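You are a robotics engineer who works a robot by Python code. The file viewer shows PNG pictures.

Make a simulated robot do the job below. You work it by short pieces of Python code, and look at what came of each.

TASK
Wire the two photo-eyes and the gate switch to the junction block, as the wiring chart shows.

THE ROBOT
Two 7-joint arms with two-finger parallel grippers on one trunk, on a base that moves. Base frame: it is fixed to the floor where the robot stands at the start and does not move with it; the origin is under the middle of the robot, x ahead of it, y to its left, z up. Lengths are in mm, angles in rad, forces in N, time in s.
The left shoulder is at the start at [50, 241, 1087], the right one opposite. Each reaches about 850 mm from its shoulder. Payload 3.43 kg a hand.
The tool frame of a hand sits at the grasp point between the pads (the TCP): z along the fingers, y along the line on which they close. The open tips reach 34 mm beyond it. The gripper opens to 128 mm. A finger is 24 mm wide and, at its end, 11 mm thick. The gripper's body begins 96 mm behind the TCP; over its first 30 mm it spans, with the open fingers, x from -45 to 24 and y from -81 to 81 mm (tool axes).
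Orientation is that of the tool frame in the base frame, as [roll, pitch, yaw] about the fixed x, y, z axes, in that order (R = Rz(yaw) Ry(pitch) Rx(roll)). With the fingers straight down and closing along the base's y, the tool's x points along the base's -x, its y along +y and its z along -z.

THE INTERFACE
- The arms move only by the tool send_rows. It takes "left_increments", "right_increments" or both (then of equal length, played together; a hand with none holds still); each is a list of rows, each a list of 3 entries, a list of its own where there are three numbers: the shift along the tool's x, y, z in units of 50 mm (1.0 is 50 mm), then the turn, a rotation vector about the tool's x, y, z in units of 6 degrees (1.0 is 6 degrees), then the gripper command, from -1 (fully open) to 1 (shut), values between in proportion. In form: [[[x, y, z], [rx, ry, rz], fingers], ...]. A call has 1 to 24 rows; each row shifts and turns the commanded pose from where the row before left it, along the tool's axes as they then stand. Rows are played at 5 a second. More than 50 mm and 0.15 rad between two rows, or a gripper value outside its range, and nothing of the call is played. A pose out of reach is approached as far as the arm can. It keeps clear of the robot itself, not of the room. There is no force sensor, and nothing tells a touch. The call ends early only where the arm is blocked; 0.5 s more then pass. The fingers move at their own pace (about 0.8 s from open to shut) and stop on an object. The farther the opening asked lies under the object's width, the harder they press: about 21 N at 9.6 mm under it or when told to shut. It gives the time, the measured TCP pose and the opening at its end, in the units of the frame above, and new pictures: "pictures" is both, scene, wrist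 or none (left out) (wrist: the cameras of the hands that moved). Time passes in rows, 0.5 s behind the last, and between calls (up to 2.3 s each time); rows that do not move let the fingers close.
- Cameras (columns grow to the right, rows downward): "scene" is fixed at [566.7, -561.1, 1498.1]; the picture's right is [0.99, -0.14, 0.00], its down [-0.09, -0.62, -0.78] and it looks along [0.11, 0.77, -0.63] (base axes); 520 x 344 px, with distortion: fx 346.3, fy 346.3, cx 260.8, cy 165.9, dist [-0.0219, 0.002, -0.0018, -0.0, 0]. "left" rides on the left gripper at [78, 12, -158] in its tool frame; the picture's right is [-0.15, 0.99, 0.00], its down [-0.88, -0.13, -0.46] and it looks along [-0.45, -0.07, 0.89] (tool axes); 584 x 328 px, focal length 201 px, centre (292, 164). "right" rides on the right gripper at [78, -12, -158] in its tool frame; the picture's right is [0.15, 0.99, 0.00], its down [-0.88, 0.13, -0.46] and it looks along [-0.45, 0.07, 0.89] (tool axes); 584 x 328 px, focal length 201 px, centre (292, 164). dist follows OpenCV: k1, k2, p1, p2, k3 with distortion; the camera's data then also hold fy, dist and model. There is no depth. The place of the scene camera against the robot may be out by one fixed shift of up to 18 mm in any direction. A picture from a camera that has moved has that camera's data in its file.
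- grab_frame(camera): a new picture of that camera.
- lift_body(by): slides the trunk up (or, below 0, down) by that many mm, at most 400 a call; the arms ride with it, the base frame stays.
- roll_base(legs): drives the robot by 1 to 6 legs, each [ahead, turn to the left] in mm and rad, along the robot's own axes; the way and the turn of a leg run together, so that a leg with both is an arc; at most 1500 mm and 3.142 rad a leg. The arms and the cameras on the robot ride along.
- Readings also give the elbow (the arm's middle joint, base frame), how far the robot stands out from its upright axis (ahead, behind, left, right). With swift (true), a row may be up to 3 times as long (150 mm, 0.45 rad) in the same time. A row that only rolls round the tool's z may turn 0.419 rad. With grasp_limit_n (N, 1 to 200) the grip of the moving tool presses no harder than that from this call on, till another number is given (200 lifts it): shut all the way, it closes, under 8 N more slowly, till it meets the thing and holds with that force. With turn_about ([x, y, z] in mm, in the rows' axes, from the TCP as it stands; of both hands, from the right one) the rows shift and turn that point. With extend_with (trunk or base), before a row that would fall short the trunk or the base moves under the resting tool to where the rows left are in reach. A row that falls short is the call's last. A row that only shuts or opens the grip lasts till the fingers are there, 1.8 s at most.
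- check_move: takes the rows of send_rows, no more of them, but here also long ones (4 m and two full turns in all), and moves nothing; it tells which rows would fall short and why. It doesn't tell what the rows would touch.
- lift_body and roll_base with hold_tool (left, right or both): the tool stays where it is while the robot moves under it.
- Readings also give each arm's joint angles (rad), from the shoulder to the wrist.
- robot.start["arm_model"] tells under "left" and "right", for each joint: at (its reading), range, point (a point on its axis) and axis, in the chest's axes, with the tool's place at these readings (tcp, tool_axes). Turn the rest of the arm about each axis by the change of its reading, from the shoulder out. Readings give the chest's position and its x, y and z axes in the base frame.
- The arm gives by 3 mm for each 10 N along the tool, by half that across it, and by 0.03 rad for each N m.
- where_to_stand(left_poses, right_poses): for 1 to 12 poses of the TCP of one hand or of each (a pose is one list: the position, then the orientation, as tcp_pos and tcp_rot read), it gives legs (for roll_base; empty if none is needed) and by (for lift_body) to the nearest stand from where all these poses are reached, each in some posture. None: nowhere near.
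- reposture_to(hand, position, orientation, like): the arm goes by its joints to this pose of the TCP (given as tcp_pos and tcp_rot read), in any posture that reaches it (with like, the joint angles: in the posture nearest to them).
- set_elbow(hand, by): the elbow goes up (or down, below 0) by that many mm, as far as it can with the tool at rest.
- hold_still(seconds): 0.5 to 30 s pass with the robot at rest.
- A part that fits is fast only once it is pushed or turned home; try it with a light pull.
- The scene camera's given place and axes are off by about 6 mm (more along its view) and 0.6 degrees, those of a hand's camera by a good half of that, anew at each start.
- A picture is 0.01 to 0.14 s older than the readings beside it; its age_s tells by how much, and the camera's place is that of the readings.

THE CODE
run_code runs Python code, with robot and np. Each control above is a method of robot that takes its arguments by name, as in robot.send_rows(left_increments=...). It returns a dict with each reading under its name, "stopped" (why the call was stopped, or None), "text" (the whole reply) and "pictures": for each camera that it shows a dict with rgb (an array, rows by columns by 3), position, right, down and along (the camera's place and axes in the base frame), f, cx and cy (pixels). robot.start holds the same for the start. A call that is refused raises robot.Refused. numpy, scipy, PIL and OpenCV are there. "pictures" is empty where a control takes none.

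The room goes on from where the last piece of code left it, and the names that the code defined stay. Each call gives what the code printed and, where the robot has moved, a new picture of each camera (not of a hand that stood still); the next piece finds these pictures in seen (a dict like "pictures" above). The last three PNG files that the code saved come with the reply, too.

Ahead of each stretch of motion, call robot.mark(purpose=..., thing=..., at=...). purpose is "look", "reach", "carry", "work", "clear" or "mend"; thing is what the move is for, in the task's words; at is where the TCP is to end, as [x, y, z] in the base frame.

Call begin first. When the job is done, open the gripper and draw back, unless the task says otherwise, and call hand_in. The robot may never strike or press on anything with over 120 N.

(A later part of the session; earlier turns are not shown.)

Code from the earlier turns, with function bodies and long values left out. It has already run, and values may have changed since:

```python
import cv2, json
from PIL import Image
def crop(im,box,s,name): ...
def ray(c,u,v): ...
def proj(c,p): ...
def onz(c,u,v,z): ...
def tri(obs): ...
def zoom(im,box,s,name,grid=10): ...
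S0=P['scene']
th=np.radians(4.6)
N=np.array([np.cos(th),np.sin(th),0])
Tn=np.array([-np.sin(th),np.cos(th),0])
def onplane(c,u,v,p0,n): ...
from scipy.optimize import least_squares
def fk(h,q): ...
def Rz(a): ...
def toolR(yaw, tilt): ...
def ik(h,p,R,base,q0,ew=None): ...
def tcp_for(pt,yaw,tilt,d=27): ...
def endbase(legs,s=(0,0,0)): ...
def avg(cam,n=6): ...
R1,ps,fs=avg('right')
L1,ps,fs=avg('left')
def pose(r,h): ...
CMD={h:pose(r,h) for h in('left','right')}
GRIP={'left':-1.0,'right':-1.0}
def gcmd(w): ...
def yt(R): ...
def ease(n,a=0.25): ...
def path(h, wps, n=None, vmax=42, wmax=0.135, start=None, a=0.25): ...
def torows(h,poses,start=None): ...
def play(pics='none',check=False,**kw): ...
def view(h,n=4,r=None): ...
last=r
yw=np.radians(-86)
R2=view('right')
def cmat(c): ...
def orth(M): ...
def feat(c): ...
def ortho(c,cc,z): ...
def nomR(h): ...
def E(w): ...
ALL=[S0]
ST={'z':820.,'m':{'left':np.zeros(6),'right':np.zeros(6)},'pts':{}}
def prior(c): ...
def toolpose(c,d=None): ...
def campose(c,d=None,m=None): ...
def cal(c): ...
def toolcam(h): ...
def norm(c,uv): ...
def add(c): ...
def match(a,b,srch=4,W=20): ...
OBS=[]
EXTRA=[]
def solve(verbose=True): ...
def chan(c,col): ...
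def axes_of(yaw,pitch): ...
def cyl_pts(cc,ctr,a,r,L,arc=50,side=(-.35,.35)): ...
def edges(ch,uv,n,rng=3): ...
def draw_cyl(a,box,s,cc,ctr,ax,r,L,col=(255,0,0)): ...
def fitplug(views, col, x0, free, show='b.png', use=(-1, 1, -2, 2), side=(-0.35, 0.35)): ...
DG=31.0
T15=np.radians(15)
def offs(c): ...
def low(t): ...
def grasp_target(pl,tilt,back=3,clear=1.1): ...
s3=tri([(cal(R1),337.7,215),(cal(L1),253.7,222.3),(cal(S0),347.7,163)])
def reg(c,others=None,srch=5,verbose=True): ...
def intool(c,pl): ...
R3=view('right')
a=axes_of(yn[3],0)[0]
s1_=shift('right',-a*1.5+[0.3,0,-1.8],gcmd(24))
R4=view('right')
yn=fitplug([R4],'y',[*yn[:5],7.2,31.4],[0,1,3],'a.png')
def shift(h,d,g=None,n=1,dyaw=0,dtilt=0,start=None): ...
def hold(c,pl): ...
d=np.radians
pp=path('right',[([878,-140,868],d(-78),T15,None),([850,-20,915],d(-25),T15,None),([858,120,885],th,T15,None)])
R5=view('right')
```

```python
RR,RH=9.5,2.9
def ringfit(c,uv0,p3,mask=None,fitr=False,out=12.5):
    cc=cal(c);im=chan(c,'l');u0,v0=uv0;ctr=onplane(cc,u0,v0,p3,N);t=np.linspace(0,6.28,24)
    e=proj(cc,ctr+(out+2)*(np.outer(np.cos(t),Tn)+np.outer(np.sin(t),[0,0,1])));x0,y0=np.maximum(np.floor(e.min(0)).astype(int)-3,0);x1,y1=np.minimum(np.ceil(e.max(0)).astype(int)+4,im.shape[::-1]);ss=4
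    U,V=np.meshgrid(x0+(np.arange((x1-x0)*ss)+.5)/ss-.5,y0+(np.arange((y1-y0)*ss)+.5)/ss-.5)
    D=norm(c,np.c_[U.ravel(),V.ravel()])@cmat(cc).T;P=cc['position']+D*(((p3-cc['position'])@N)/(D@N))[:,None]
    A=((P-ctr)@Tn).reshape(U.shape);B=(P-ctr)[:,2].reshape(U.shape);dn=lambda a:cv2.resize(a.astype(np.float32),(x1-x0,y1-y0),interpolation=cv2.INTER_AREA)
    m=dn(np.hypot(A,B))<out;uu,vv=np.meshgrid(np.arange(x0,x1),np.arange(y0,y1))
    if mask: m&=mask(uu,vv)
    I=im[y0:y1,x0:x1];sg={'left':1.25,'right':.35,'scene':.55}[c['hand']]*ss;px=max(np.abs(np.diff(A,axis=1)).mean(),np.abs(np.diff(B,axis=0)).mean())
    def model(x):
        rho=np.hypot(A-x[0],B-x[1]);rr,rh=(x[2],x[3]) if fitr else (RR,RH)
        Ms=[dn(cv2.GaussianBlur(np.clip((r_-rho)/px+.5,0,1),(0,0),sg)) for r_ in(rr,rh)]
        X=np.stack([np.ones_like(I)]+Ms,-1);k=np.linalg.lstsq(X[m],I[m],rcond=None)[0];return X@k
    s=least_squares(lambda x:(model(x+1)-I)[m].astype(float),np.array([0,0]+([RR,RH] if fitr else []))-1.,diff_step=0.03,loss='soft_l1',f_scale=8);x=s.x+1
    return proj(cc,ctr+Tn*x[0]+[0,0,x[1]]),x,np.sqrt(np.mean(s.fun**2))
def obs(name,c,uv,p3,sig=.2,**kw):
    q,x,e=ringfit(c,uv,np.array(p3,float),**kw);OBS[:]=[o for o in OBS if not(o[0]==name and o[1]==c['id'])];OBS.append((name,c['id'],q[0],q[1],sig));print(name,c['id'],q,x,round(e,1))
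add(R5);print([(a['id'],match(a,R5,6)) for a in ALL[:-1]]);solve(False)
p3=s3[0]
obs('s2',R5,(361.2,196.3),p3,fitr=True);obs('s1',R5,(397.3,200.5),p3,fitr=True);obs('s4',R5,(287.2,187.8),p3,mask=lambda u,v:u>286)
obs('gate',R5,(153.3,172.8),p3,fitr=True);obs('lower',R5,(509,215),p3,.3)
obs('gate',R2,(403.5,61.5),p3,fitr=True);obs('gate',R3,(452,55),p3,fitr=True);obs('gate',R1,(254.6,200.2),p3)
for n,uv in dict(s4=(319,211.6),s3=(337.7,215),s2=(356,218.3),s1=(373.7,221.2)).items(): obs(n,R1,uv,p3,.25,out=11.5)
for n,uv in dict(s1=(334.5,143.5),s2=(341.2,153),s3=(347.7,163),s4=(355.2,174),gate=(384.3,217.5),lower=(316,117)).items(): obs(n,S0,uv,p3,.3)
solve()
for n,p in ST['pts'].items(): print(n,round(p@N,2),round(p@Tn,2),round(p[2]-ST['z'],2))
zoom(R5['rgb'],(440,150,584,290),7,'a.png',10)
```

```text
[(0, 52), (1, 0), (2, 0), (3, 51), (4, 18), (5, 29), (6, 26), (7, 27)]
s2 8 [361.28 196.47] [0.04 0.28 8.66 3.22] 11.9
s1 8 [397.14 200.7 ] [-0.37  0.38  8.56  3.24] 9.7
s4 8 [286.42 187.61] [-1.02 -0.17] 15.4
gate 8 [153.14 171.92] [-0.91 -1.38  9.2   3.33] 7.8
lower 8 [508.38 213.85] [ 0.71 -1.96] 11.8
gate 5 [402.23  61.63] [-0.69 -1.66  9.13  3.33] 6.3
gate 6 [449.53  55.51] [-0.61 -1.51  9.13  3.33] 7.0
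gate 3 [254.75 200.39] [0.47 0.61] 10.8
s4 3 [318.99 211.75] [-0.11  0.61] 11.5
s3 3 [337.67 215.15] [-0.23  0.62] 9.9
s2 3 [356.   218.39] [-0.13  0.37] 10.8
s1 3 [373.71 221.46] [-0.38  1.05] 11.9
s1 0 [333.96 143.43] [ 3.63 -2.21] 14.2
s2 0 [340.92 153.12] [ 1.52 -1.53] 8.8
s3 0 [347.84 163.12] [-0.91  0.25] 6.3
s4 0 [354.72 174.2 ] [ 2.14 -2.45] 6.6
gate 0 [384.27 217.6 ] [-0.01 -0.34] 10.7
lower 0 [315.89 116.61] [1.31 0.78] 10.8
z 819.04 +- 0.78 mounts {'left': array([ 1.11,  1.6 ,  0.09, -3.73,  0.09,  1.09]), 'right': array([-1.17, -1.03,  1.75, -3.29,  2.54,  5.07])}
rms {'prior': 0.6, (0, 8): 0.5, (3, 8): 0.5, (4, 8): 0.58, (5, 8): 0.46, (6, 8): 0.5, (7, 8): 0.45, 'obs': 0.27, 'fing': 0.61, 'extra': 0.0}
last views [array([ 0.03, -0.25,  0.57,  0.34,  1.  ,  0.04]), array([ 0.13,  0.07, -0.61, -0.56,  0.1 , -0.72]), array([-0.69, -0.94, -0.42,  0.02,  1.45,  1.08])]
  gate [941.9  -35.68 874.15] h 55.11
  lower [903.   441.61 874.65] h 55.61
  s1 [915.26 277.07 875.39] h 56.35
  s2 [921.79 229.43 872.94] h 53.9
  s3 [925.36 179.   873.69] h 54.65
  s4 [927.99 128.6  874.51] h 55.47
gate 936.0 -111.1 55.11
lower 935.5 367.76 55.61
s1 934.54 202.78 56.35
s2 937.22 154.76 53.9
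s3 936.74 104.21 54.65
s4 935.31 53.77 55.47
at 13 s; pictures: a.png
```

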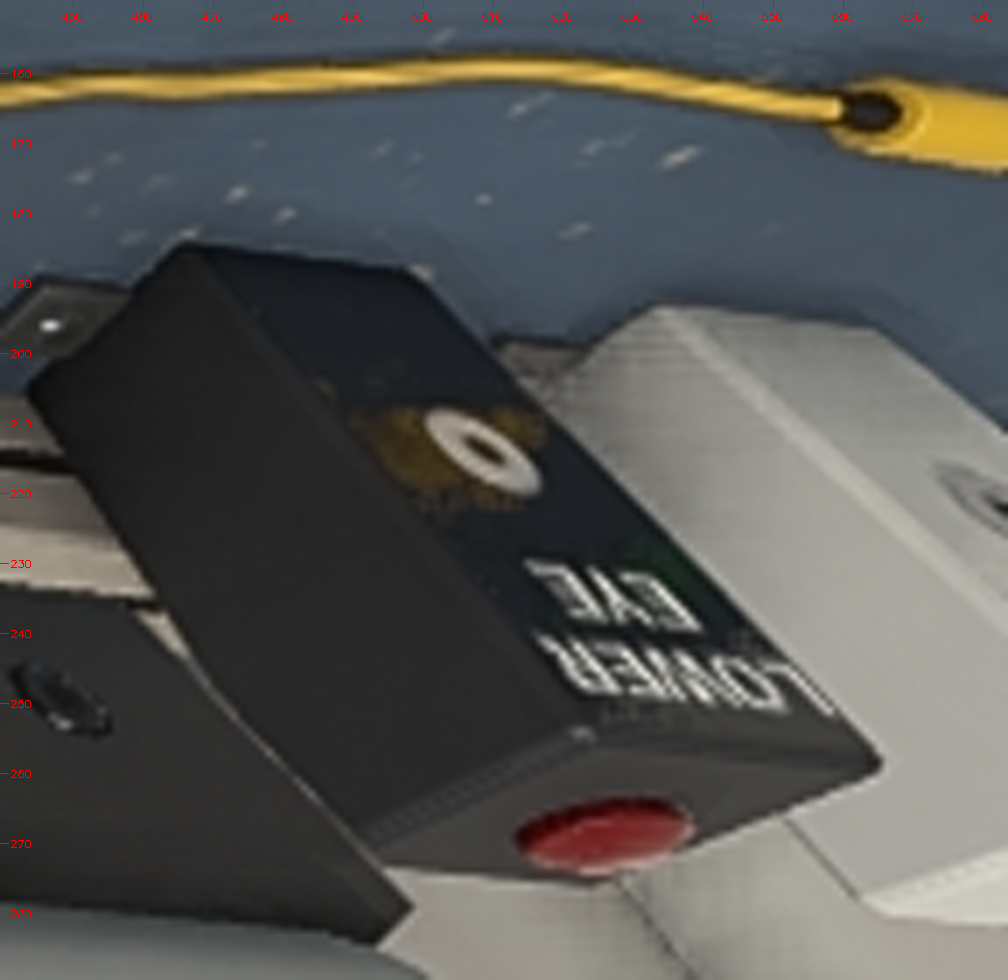

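```python
RR,RH=9.0,3.25
for i,o in enumerate(OBS):
    if o[1]==0 and o[0] in('s1','s2','s4'): OBS[i]=o[:4]+(0.7,)
obs('s4',R5,(287.2,187.8),ST['pts']['s4'],sig=.4,mask=lambda u,v:u>286)
def geo(P,z):
    s=[P['s%d'%i] for i in(1,2,3,4)];t=(P['lower']-P['gate'])[:2];t=t/np.linalg.norm(t);n=np.array([t[1],-t[0]])
    e=list((s[0]-2*s[1]+s[2])/.1)+list((s[1]-2*s[2]+s[3])/.1)+[(s[0][2]-s[3][2])/.05,((s[0]-s[3])[:2]@n)/.15]
    for k in P:
        if k in('s2','lower','upper'): e.append((P[k][2]-P['gate'][2])/.2)
        if k in('s2','upper'): e.append(((P[k]-P['gate'])[:2]@n)/.3)
    return np.array(e)
EXTRA[:]=[geo];solve()
def showpts():
    global th,N,Tn
    t=(ST['pts']['lower']-ST['pts']['gate'])[:2];th=np.arctan2(-t[0],t[1]);N=np.array([np.cos(th),np.sin(th),0]);Tn=np.array([-np.sin(th),np.cos(th),0])
    print('th',np.degrees(th).round(2),{n:(round(float(p@N),2),round(float(p@Tn),2),round(float(p[2]-ST['z']),2)) for n,p in ST['pts'].items()})
showpts()
yn=fitplug([R2,R3],'y',yn,[0,1,2,3,5,6],None)
yn4=fitplug([R4],'y',[*yn4[:3],*yn[3:]] if 'yn4' in globals() else yn,[0,1],None,use=(1,2,-2));H=hold(R4,yn4);print(H)
def showhold(c,H,box=(262,122,322,202),s=10,sock=None):
    box=np.array(box);a=zoom(c['rgb'],box,s,None,10);tc=toolcam(c['hand'])
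    draw_cyl(a,box,s,tc,H[0],H[1],7.2,31.4);draw_cyl(a,box,s,tc,H[0]+H[1]*(15.7+4.5),H[1],1.75,9,(0,255,255))
    if sock is not None:
        for r_ in(RR,RH): draw_cyl(a,box,s,cal(c),sock,N,r_,0,(0,255,0))
    return a
H=(np.array([H[0][0],0,H[0][2]]),np.array([H[1][0],0,H[1][2]]))
Image.fromarray(np.hstack([showhold(R4,H),showhold(R5,H,sock=ST['pts']['s4'])])).save('a.png')
```

```text
s4 8 [286.51 187.66] [-0.9 -0.1] 13.1
z 819.04 +- 0.78 mounts {'left': array([ 1.12,  1.6 ,  0.08, -3.72,  0.11,  1.09]), 'right': array([-1.17, -1.03,  1.75, -3.28,  2.55,  5.07])}
rms {'prior': 0.6, (0, 8): 0.5, (3, 8): 0.5, (4, 8): 0.58, (5, 8): 0.46, (6, 8): 0.5, (7, 8): 0.45, 'obs': 0.31, 'fing': 0.61, 'extra': 0.05}
last views [array([ 0.03, -0.24,  0.56,  0.34,  1.01,  0.03]), array([ 0.12,  0.07, -0.62, -0.57,  0.11, -0.72]), array([-0.68, -0.94, -0.42,  0.01,  1.48,  1.06])]
  gate [941.92 -35.68 874.11] h 55.07
  lower [903.44 442.59 874.11] h 55.07
  s1 [916.62 278.43 874.08] h 55.04
  s2 [920.64 228.54 874.08] h 55.04
  s3 [924.66 178.66 874.08] h 55.04
  s4 [928.67 128.78 874.08] h 55.04
th 4.6 {'gate': (936.02, -111.11, 55.07), 'lower': (936.02, 368.7, 55.07), 's1': (936.0, 204.01, 55.04), 's2': (936.0, 153.97, 55.04), 's3': (936.01, 103.93, 55.04), 's4': (936.0, 53.88, 55.04)}
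plug [ 882.64 -146.48  826.71] h 7.67 yaw -86.64 pitch 0.0 r,L [ 7.18 31.39] rms 0.27
plug [ 883.39 -146.82  826.71] h 7.67 yaw -86.64 pitch 0.0 r,L [ 7.18 31.39] rms 0.51
(array([-3.1 , -0.15, 30.92]), array([-0.97,  0.  ,  0.26]))
at 13 s; pictures: a.png
```

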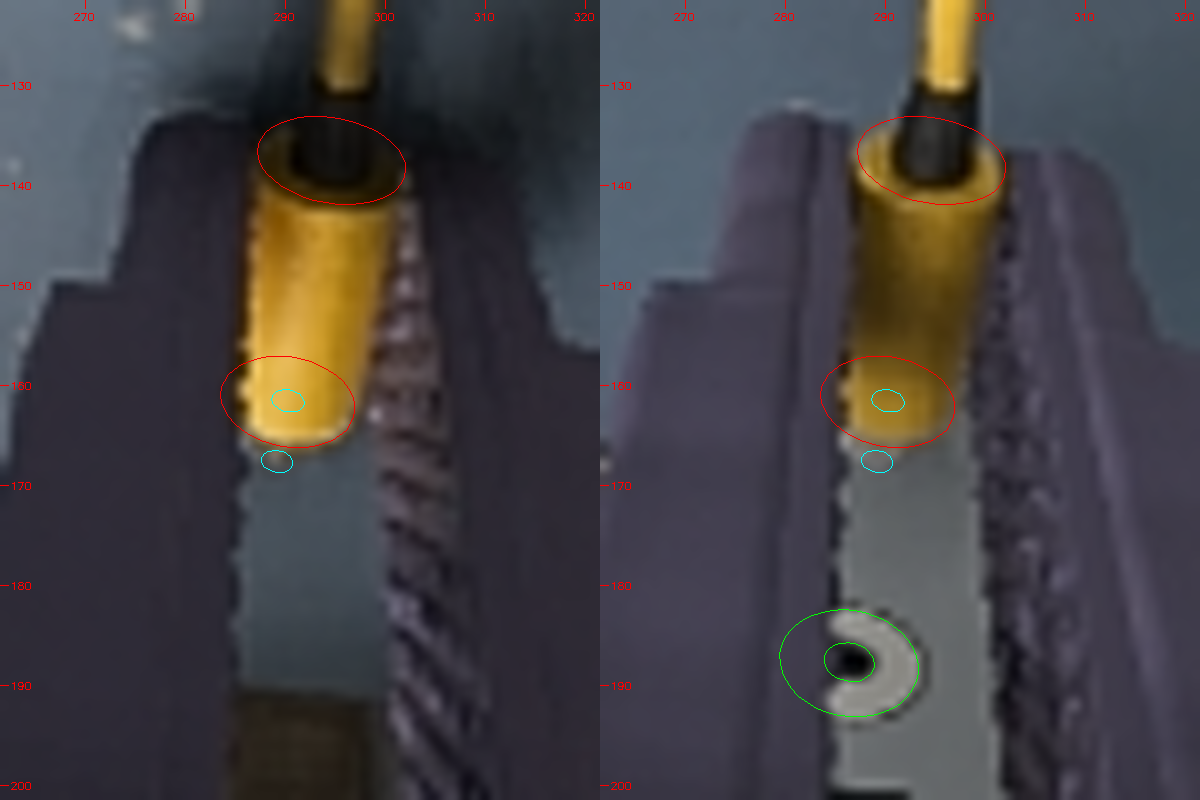

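```python
LP,RP,HP,PIN=31.4,7.2,7.3,9.0
def gethold(c,col,x0,dy=0.,show=None):
    use=(1,2,-2) if c['hand']=='right' else (-1,2,-2)
    pl=fitplug([c],col,[x0[0],x0[1],ST['z']+HP,yt(toolpose(c)[1])[0],0,RP,LP],[0,1],show,use=use);H=hold(c,pl)
    return (H[0]+[0,dy,0],H[1]*[1,0,1])
def tipstate(c,H,name):
    p,R=toolpose(c);a=R@H[1];tip=p+R@H[0]+a*(LP/2+PIN);e=tip-ST['pts'][name]
    print('tip vs',name,': depth',round(e@N,2),'left',round(e@Tn,2),'up',round(e[2],2),'yaw',round(np.degrees(a@Tn),2),'pitch',round(np.degrees(a[2]),2));return np.array([e@N,e@Tn,e[2]])
def aim(c,H,name,depth,dl=0,du=0):
    # commanded grasp point, yaw, tilt that put the pin's tip at this depth in the socket
    tilt=np.arctan2(H[1][2],-H[1][0]);R=toolR(th,tilt);p=ST['pts'][name]+N*(depth-LP/2-PIN)+Tn*dl+[0,0,du]-R@H[0];o=offs(c)
    return p+R[:,2]*DG-o[0],th-o[1],tilt-o[2]
H=gethold(R4,'y',yn,-0.15);print(H,offs(R5));tipstate(R5,H,'s3')
g,y_,t_=aim(R5,H,'s3',-5);print(g,np.degrees([y_,t_]))
pp=path('right',[(g-N*14-Tn*10+[0,0,2],y_,t_,None),(g,y_,t_,None)],n=6,a=0.4)
r=play(right=pp)
R6=view('right');reg(R6,[S0,R1,R5,L1],verbose=False)
tipstate(R6,H,'s3')
Image.fromarray(np.hstack([showhold(R6,H,sock=ST['pts']['s3']),zoom(R6['rgb'],(262,122,322,202),10,None)])).save('a.png')
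print([proj(cal(R6),ST['pts'][k]) for k in ST['pts']])
```

```text
plug [ 883.43 -147.08  826.34] h 7.3 yaw -86.64 pitch 0.0 r,L [ 7.2 31.4] rms 0.51
(array([-3.26, -0.28, 31.34]), array([-0.97, -0.  ,  0.26])) (array([-2.58,  0.61, -0.68]), np.float64(0.003545231549083816), np.float64(-0.003053961303488839))
tip vs s3 : depth -45.73 left -52.49 up 10.67 yaw 0.2 pitch -0.16
[894.38 175.69 874.25] [ 4.4  15.16]
right t 14.9 rows 6 pt [892.04 175.27 873.97] err [-2.3  -0.37 -0.27] rot err mrad [-0.69  1.58 -3.3 ] open 13.8 elbow [705.6, -104.5, 1142.5] q [1.765, -0.096, -1.745, 0.995, -1.55, 1.412, -1.96]
matches [(0, 22), (3, 23), (8, 67), (4, 4)]
tip vs s3 : depth -4.88 left -0.94 up 0.51 yaw -0.03 pitch 0.18
[array([ 84.4 , 145.21]), array([506.04, 197.34]), array([375.38, 181.16]), array([333.01, 175.93]), array([289.29, 170.52]), array([244.15, 164.93])]
at 15 s; pictures: scene, right, a.png
```

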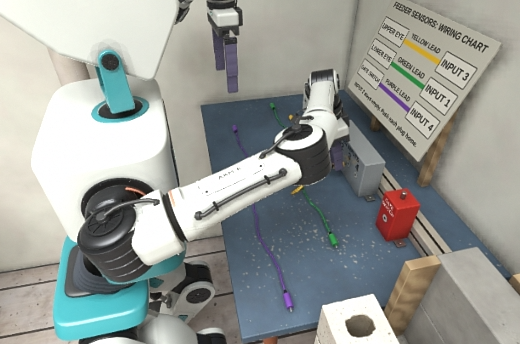

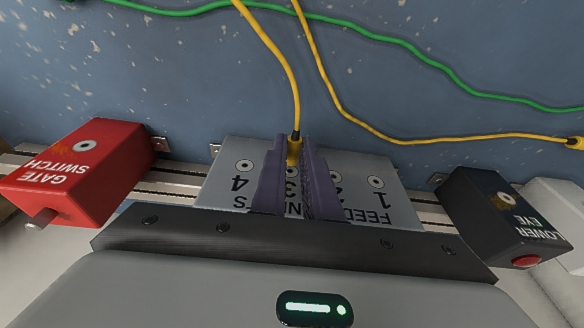

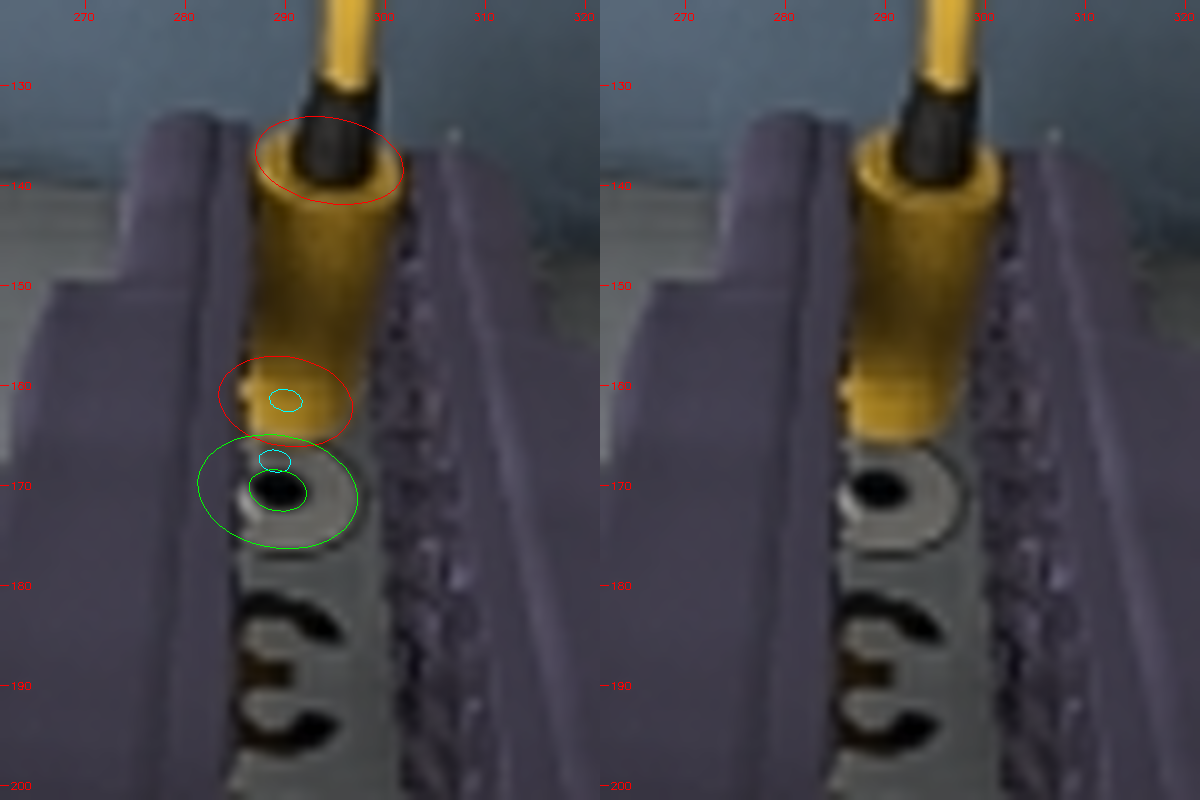

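```python
def socks(c,names,sig=.2):
    for n in names:
        mk=None
        if n.endswith('*'): n=n[:-1];mk=(lambda u,v:(u>286)&(u<298)&(v>166.5)) if c['hand']=='right' else (lambda u,v:(u<296)&(u>285)&(v>168))
        obs(n,c,proj(cal(c),ST['pts'][n]),ST['pts'][n],sig*(2 if mk else 1),mask=mk)
socks(R6,['s4','s1','gate','lower']);solve(False);showpts()
H=gethold(R4,'y',yn,-0.15);e=tipstate(R6,H,'s3')
def push(h,c,H,name,depths,g=None):
    out=[]
    for dp in depths:
        pt,y_,t_=aim(c,H,name,dp);R=toolR(y_,t_)@(toolR(*yt(c['cmd'][1])).T@c['cmd'][1]);out.append((pt-R[:,2]*DG,R,GRIP[h] if g is None else g))
    return out
pp=push('right',R6,H,'s3',[-3,-1,2,5,8,10.5])
print([ (R6['cmd'][1].T@(q[0]-R6['cmd'][0])).round(1) for q in pp])
robot.mark(purpose="work",thing="push yellow plug home in input 3",at=pp[-1][0].round().tolist())
r=play(right=pp)
R7=view('right');add(R7);print([(a['id'],match(a,R7,5)) for a in (R1,R5,R6)]);solve(False);socks(R7,['s4','s1','gate','lower']);solve(False)
tipstate(R7,H,'s3');print(offs(R6),offs(R7))
Image.fromarray(np.hstack([showhold(R7,H,sock=ST['pts']['s3']),zoom(R7['rgb'],(262,122,322,202),10,None)])).save('a.png')
```

```text
s4 9 [244.29 164.84] [ 0.11 -0.17] 16.1
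s1 9 [375.43 181.15] [ 0.07 -0.02] 12.1
gate 9 [ 84.38 145.  ] [-0.25 -0.31] 10.0
lower 9 [506.1  197.56] [-0.23  0.37] 13.5
th 4.54 {'gate': (935.91, -110.01, 55.02), 'lower': (935.91, 370.17, 55.04), 's1': (935.83, 205.18, 54.95), 's2': (935.84, 155.13, 54.96), 's3': (935.84, 105.08, 54.96), 's4': (935.83, 55.04, 54.95)}
plug [ 883.27 -146.87  826.48] h 7.3 yaw -86.69 pitch 0.0 r,L [ 7.2 31.4] rms 0.5
tip vs s3 : depth -5.07 left -1.13 up 0.71 yaw 0.02 pitch 0.17
[array([-1.9,  1.2,  1.1]), array([-3.9,  1.2,  1.7]), array([-6.8,  1.2,  2.5]), array([-9.6,  1.2,  3.2]), array([-12.5,   1.2,   4. ]), array([-15. ,   1.2,   4.7])]
right t 16.3 rows 6 pt [902.38 177.84 873.79] err [-7.22 -0.05  0.23] rot err mrad [-5.    7.22 -2.89] open 13.8 elbow [702.3, -93.6, 1139.5] q [1.749, -0.138, -1.742, 0.887, -1.539, 1.424, -2.025]
[(3, 21), (8, 67), (9, 68)]
s4 10 [242.98 158.51] [ 0.07 -0.09] 16.1
s1 10 [378.87 175.33] [ 0.06 -0.09] 11.8
gate 10 [ 79.01 138.24] [-0.17 -0.23] 9.6
lower 10 [515.7  192.45] [0.02 0.05] 14.2
tip vs s3 : depth 5.03 left -0.09 up -0.19 yaw -0.44 pitch -0.49
(array([-2.36, -0.05, -0.05]), np.float64(0.003215783237482839), np.float64(0.0001608071145994261)) (array([-7.89, -0.29,  0.02]), np.float64(-0.004710641296853169), np.float64(-0.008440884106463376))
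at 16 s; pictures: scene, right, a.png
```

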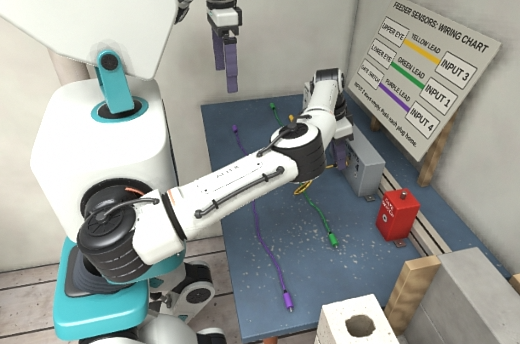

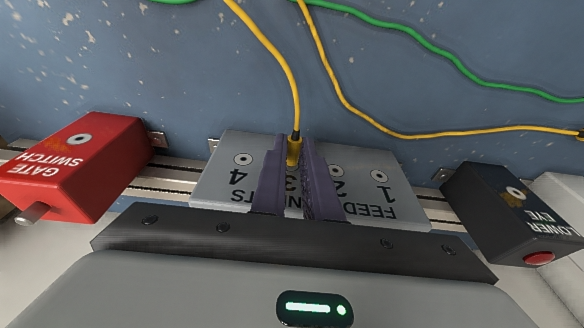

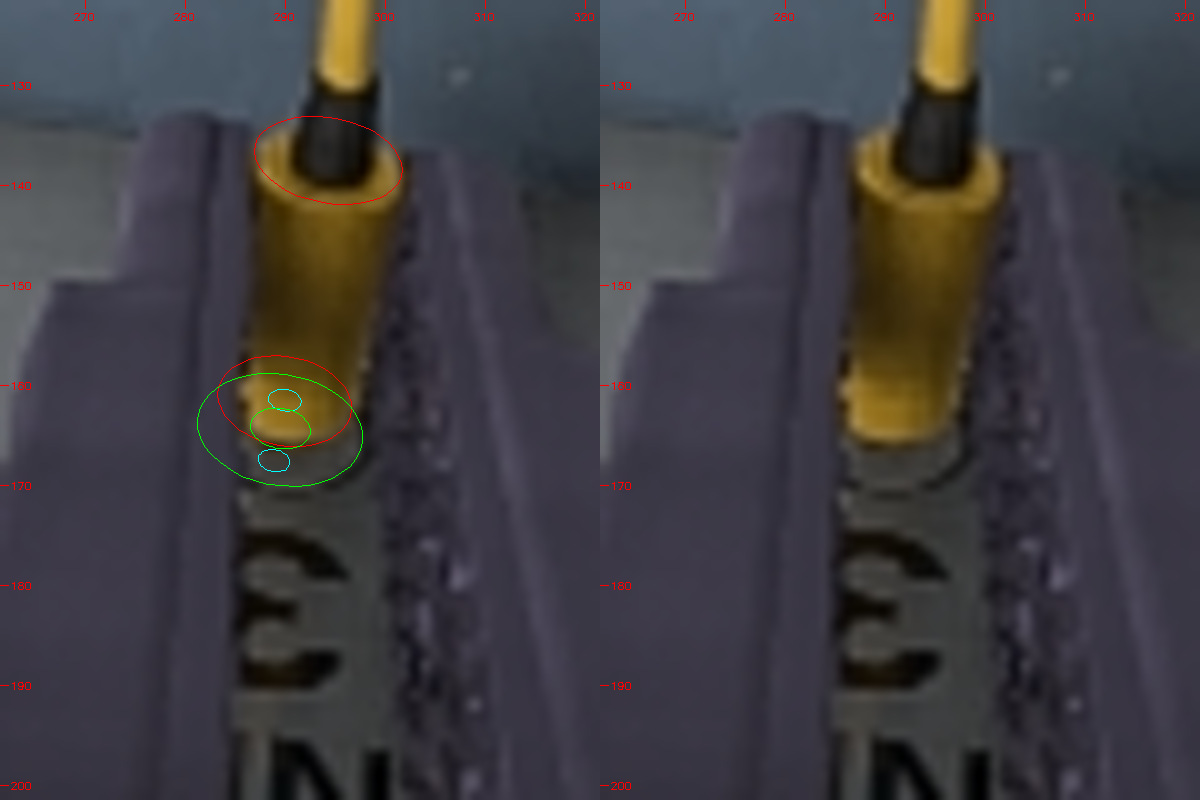

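```python
c0=onz(cal(R1),265,147.6,ST['z']+HP)
gn=fitplug([R1,R5,R2],'g',[*c0,yw,0,RP,LP],[0,1,2,3,5],'b.png',use=(-1,1,2))
ims=[]
for c in (R3,R4,R5):
    a_=axes_of(gn[3],0)[0];u,v=proj(cal(c),gn[:3]+a_*16).astype(int);box=np.array([u-20,v-20,u+20,v+20]);a=zoom(c['rgb'],box,14,None,10)
    for t in (0,4,8,12):
        draw_cyl(a,box,14,cal(c),gn[:3]+a_*(LP/2+t),a_,1.75,0,(255,0,0))
    ims.append(a)
Image.fromarray(np.hstack(ims)).save('a.png')
Sx,_,_=avg('scene',4);Lx,_,_=avg('left',4)
Image.fromarray(np.hstack([zoom(Sx['rgb'],(310,130,380,200),10,None),zoom(Lx['rgb'],(220,170,290,240),10,None)])).save('c.png')
print(last['text'])
```

```text
plug [818.01 -44.32 827.28] h 8.01 yaw -87.11 pitch 0.0 r,L [ 6.97 31.4 ] rms 0.25
time: 16.3
left_tcp_pos: [599.4, 278.1, 1139.6]
left_tcp_rot: [-3.14, 0.0, -2.98]
left_opening: 128.1
left_joint angles: [2.281, 0.822, -1.414, 1.883, 2.302, -2.009, 1.272]
left_elbow: [468.7, 510.1, 1235.9]
right_tcp_pos: [894.6, 177.4, 903.8]
right_tcp_rot: [-3.137, 0.254, -3.067]
right_opening: 13.8
right_joint angles: [1.749, -0.138, -1.742, 0.887, -1.539, 1.424, -2.025]
right_elbow: [702.3, -93.6, 1139.5]
right joints allow a turn about the tool's z of: [5.061, -0.873]
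trunk travel left (down, up): [-258.0, 143.0]
robot x, y, heading: [325.0, 26.4, 0.16]
stands out: [606.0, 280.0, 519.0, 298.0]
chest position: [325.0, 25.8, 1087.3]
chest axes: [[0.9869, 0.1615, 0.0011], [-0.1615, 0.9869, 0.0003], [-0.001, -0.0004, 1.0]]
at 16 s; pictures: b.png, a.png, c.png
```

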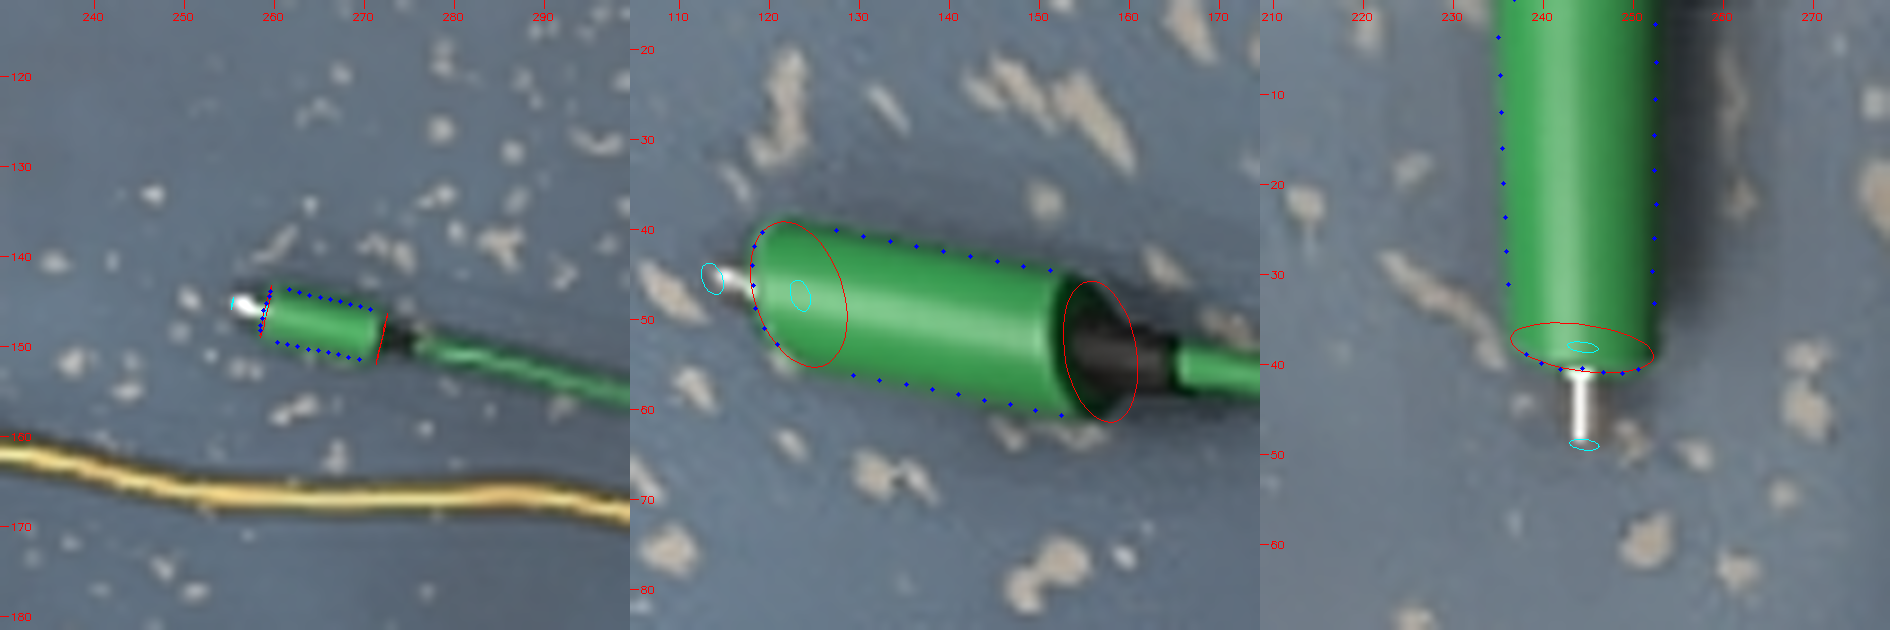

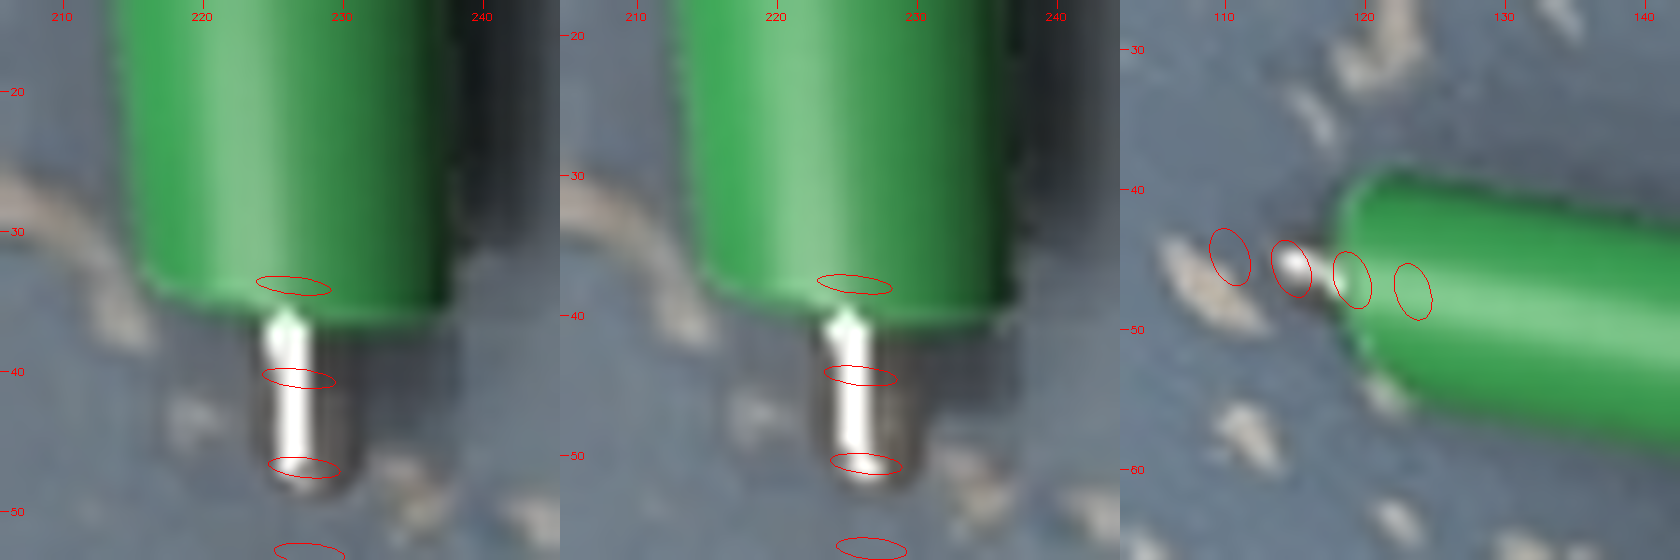

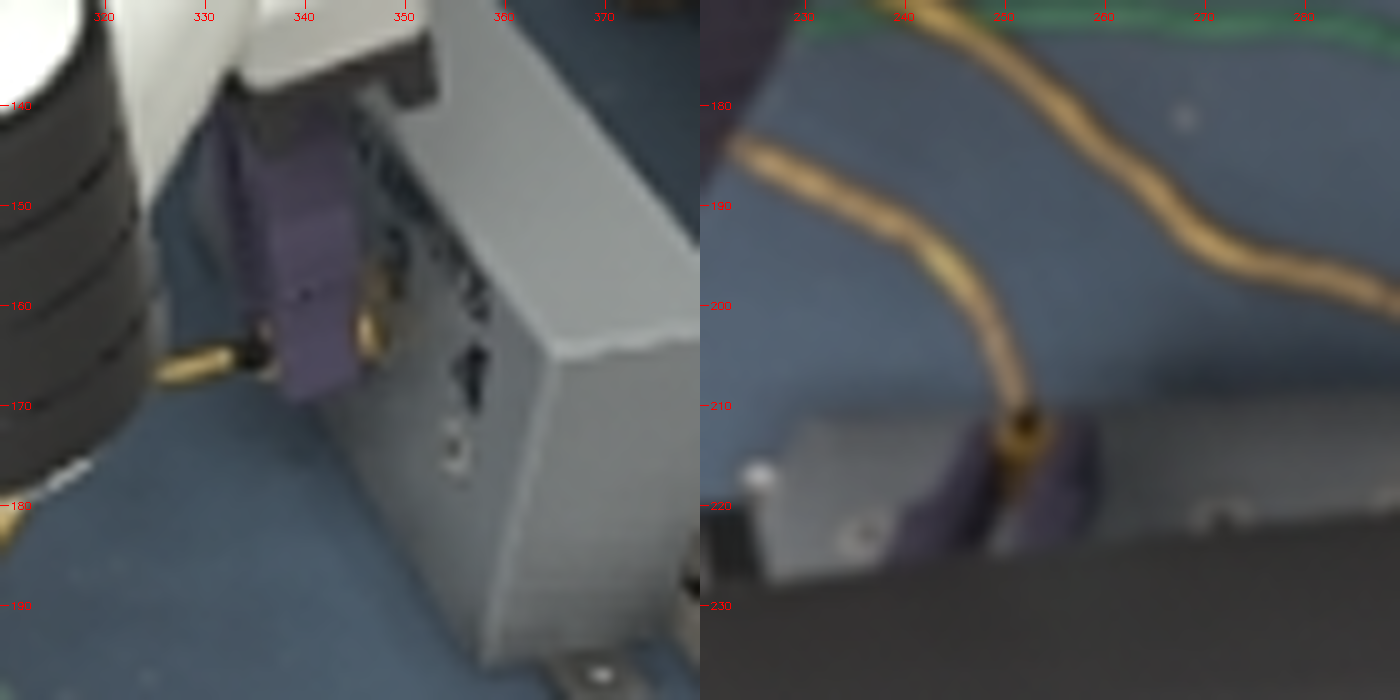

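```python
def look(h,H,name,ref,sk,box=None):
    c=view(h);add(c);[match(a,c,5) for a in ref];solve(False);socks(c,sk);solve(False)
    tipstate(c,H,name);print('offs',offs(c))
    box=box or((262,122,322,202) if h=='right' else (262,124,322,204))
    Image.fromarray(np.hstack([showhold(c,H,box,sock=ST['pts'][name]),zoom(c['rgb'],box,10,None)])).save('a.png');return c
r=play(right=shift('right',N*4,n=3))
R8=look('right',H,'s3',[R5,R7],['s4','s1','gate','lower'])
```

```text
right t 17.1 rows 3 pt [907.22 178.34 873.38] err [-6.31  0.13 -0.17] rot err mrad [-5.16  9.22 -1.88] open 13.8 elbow [699.3, -90.5, 1135.8] q [1.744, -0.148, -1.74, 0.852, -1.538, 1.424, -2.053]
s4 11 [242.89 155.38] [ 0.01 -0.03] 15.3
s1 11 [380.6  172.59] [ 0.08 -0.05] 13.4
gate 11 [ 76.37 134.53] [-0.2  -0.25] 9.7
lower 11 [518.75 189.97] [ 0.01 -0.06] 14.1
tip vs s3 : depth 9.47 left -0.16 up -0.27 yaw -0.38 pitch -0.63
offs (array([-7.46, -0.21,  0.1 ]), np.float64(-0.00364993267332947), np.float64(-0.010883082495469987))
at 17 s; pictures: scene, right, a.png
```

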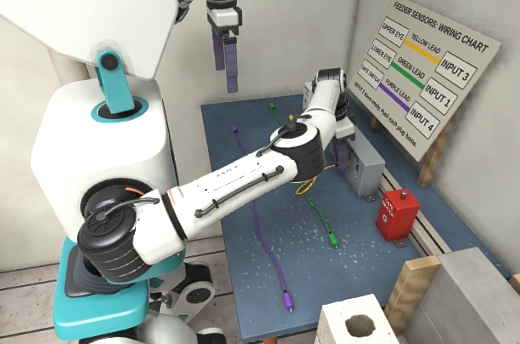

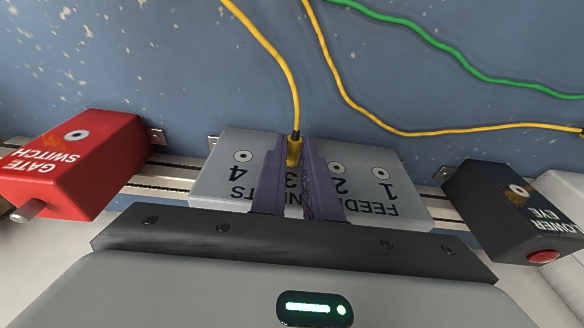

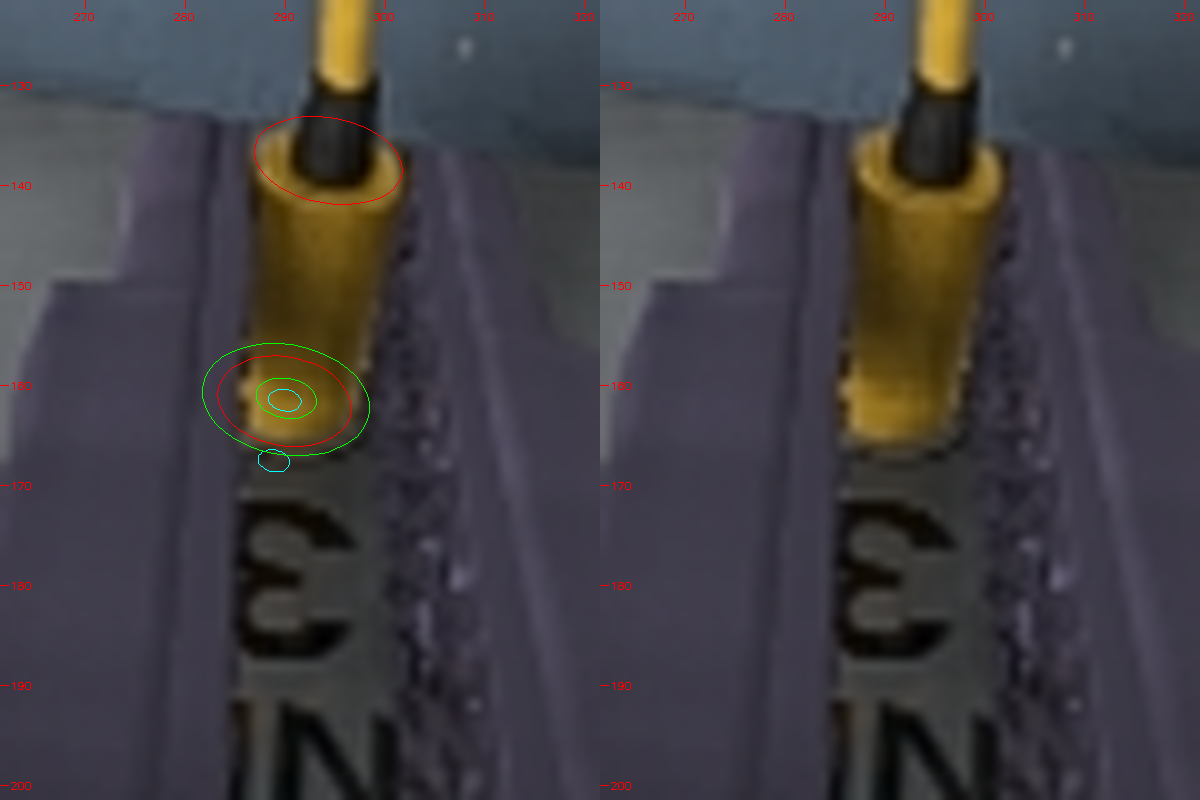

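```python
r=play(right=shift('right',N*1.5,n=1))
R9=look('right',H,'s3',[R5,R7],['s4','s1','gate','lower'])
```

```text
right t 17.5 rows 1 pt [907.26 178.37 873.46] err [-7.7   0.02 -0.07] rot err mrad [-4.34 11.28 -1.62] open 13.8 elbow [699.3, -90.5, 1135.8] q [1.744, -0.152, -1.74, 0.845, -1.536, 1.426, -2.056]
s4 12 [242.86 154.77] [-0.01 -0.11] 15.2
s1 12 [380.82 172.19] [ 0.02 -0.04] 11.4
gate 12 [ 75.98 133.79] [-0.14 -0.19] 9.7
lower 12 [519.33 189.78] [0.08 0.  ] 13.4
tip vs s3 : depth 10.22 left -0.11 up -0.31 yaw -0.35 pitch -0.65
offs (array([-8.33, -0.18,  0.14]), np.float64(-0.002958266219427852), np.float64(-0.011310068068431989))
at 17 s; pictures: scene, a.png
```

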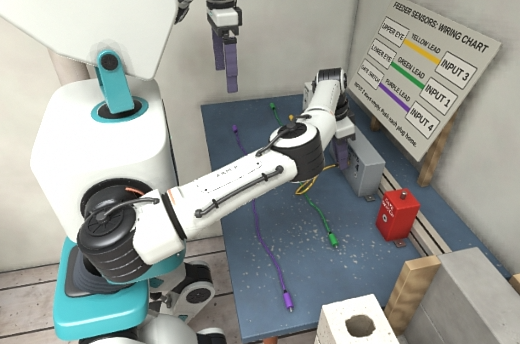

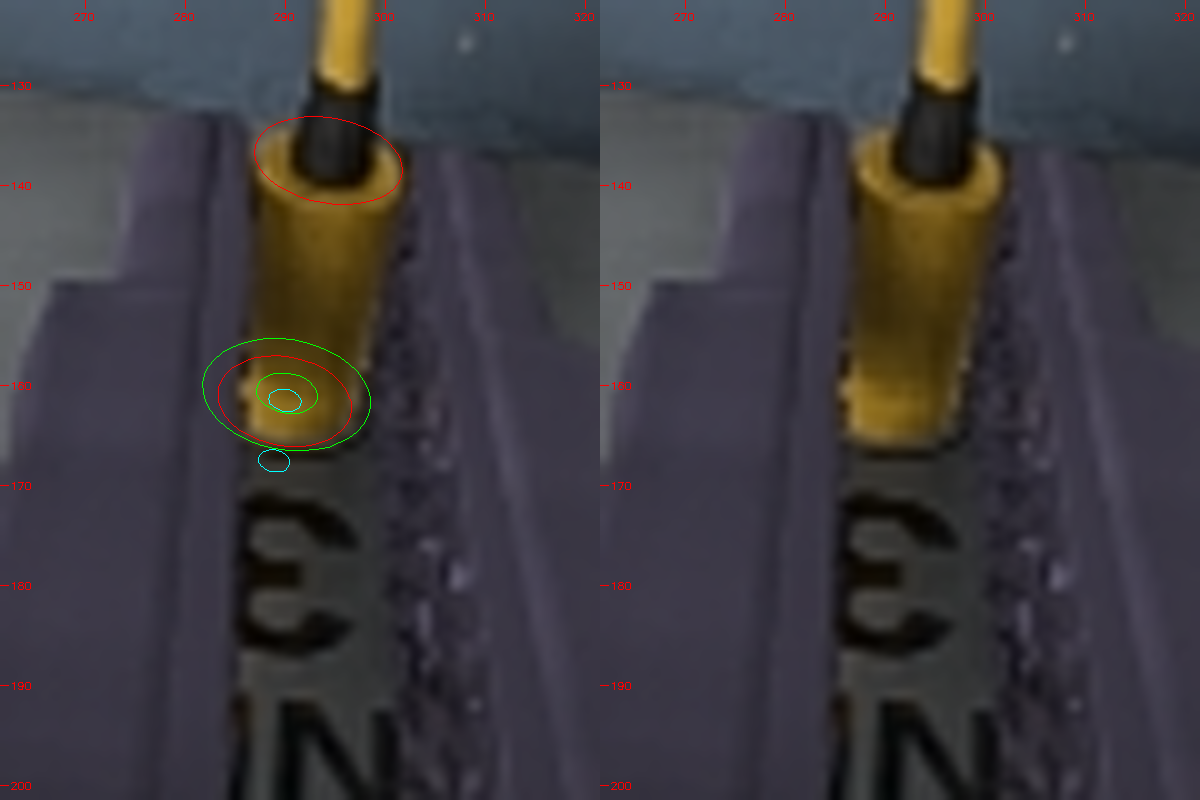

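```python
r=play(right=shift('right',N*2.5,n=2))
R10=look('right',H,'s3',[R5,R7],['s4','s1','gate','lower'])
```

```text
right t 18.0 rows 2 pt [907.19 178.24 873.52] err [-10.09  -0.18   0.03] rot err mrad [-8.67 16.97 -1.61] open 13.8 elbow [699.6, -87.4, 1135.8] q [1.74, -0.157, -1.74, 0.829, -1.531, 1.431, -2.068]
s4 13 [242.88 154.69] [ 0.02 -0.05] 15.6
s1 13 [380.87 172.29] [ 0.05 -0.02] 11.8
gate 13 [ 76.17 133.52] [-0.02 -0.1 ] 9.3
lower 13 [519.37 190.03] [-0.07 -0.05] 13.9
tip vs s3 : depth 10.3 left -0.09 up -0.39 yaw -0.31 pitch -1.01
offs (array([-10.75,  -0.3 ,   0.26]), np.float64(-0.0022853760464145445), np.float64(-0.017611881161510246))
at 18 s; pictures: scene, a.png
```

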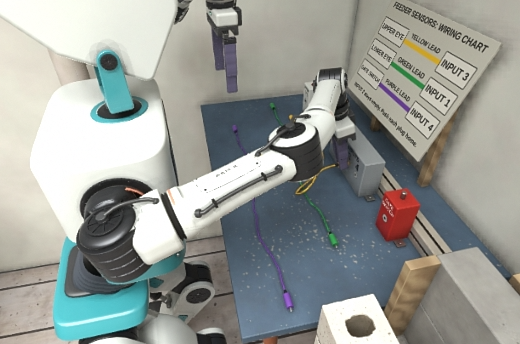

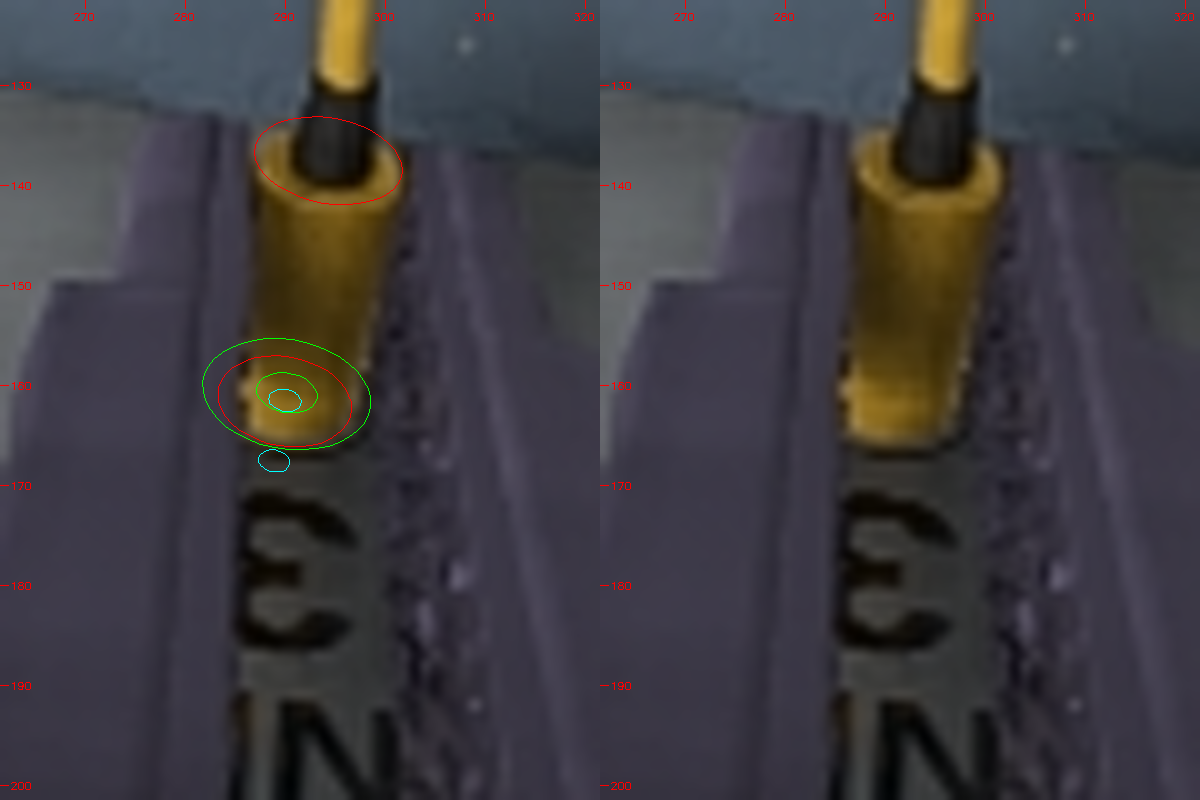

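```python
pp=shift('right',-N*10.2,n=3)
robot.mark(purpose="work",thing="light pull on yellow plug in input 3",at=pp[-1][0].round().tolist())
r=play(right=pp)
R11=look('right',H,'s3',[R5,R7],['s4','s1','gate','lower'])
```

```text
right t 18.9 rows 3 pt [907.22 178.39 873.09] err [-0.53  0.43 -0.57] rot err mrad [ 2.83 -4.22 -1.04] open 13.8 elbow [700.3, -98.5, 1138.2] q [1.751, -0.129, -1.744, 0.899, -1.55, 1.41, -2.021]
s4 14 [242.86 154.94] [-0.03 -0.07] 14.4
s1 14 [380.77 171.92] [-0.01 -0.02] 12.5
gate 14 [ 75.24 134.41] [-0.17 -0.11] 9.4
lower 14 [518.65 188.99] [0. 0.] 13.5
tip vs s3 : depth 10.3 left -0.2 up -0.27 yaw -0.35 pitch 0.15
offs (array([-0.55,  0.48, -0.17]), np.float64(-0.003129870815589797), np.float64(0.002706123828101481))
at 19 s; pictures: scene, a.png
```

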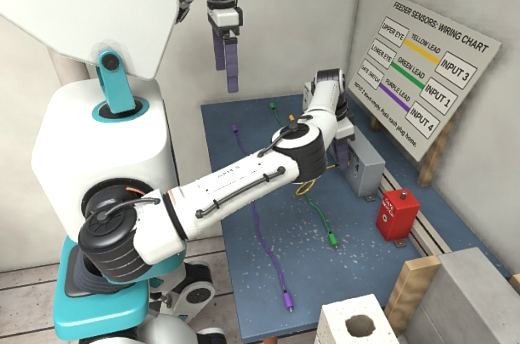

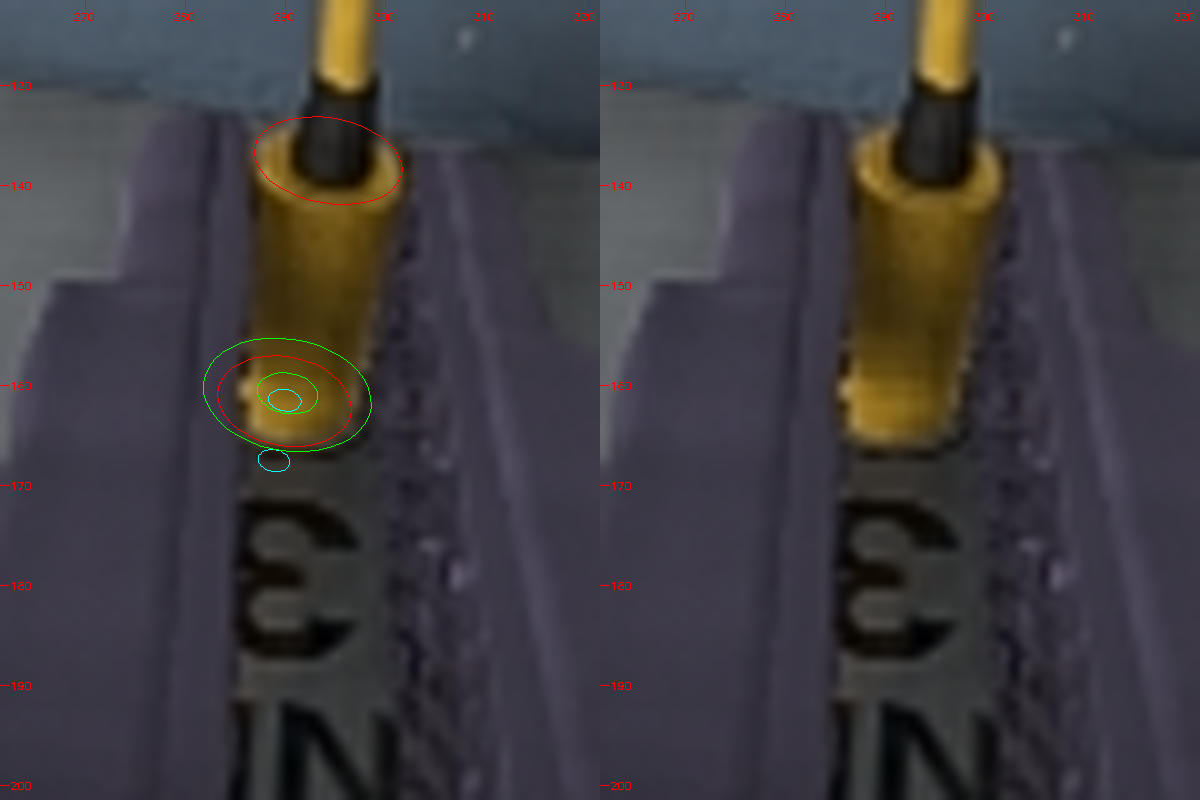

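```python
def release(h,up=70,back=25,w=36):
    p,R=CMD[h];y,t=yt(R);pt=p+R[:,2]*DG
    o=shift(h,N*1.5,gcmd(w))
    GRIP[h]=gcmd(w);rest=path(h,[(pt+[0,0,up]-N*back,y,t,w)],n=4,start=o[0][:2],a=0.45)
    return o+[o[0]]*2+rest
pp=release('right')
robot.mark(purpose="clear",thing="yellow plug in input 3",at=pp[-1][0].round().tolist())
r=play(right=pp)
R12=view('right');reg(R12,[R1,R5,R7,S0],verbose=False);socks(R12,['gate','lower']);solve(False)
Lx=view('left');Sx,_,_=avg('scene',3)
zoom(R12['rgb'],(200,60,400,240),5,'b.png',10);zoom(Lx['rgb'],(80,90,440,240),4,'c.png',20)
```

```text
right t 20.8 rows 7 pt [880.92 174.69 944.49] err [-1.9  -1.29  0.83] rot err mrad [ 2.83 -4.22 -1.04] open 35.6 elbow [697.1, -106.7, 1179.6] q [1.874, -0.099, -1.674, 0.984, -1.489, 1.524, -1.976]
matches [(3, 30), (8, 84), (10, 68), (0, 29)]
gate 15 [130.24 121.49] [-0.06 -0.07] 9.8
lower 15 [464.8  164.62] [-0.05  0.08] 12.2
at 21 s; pictures: scene, right, b.png, c.png
```

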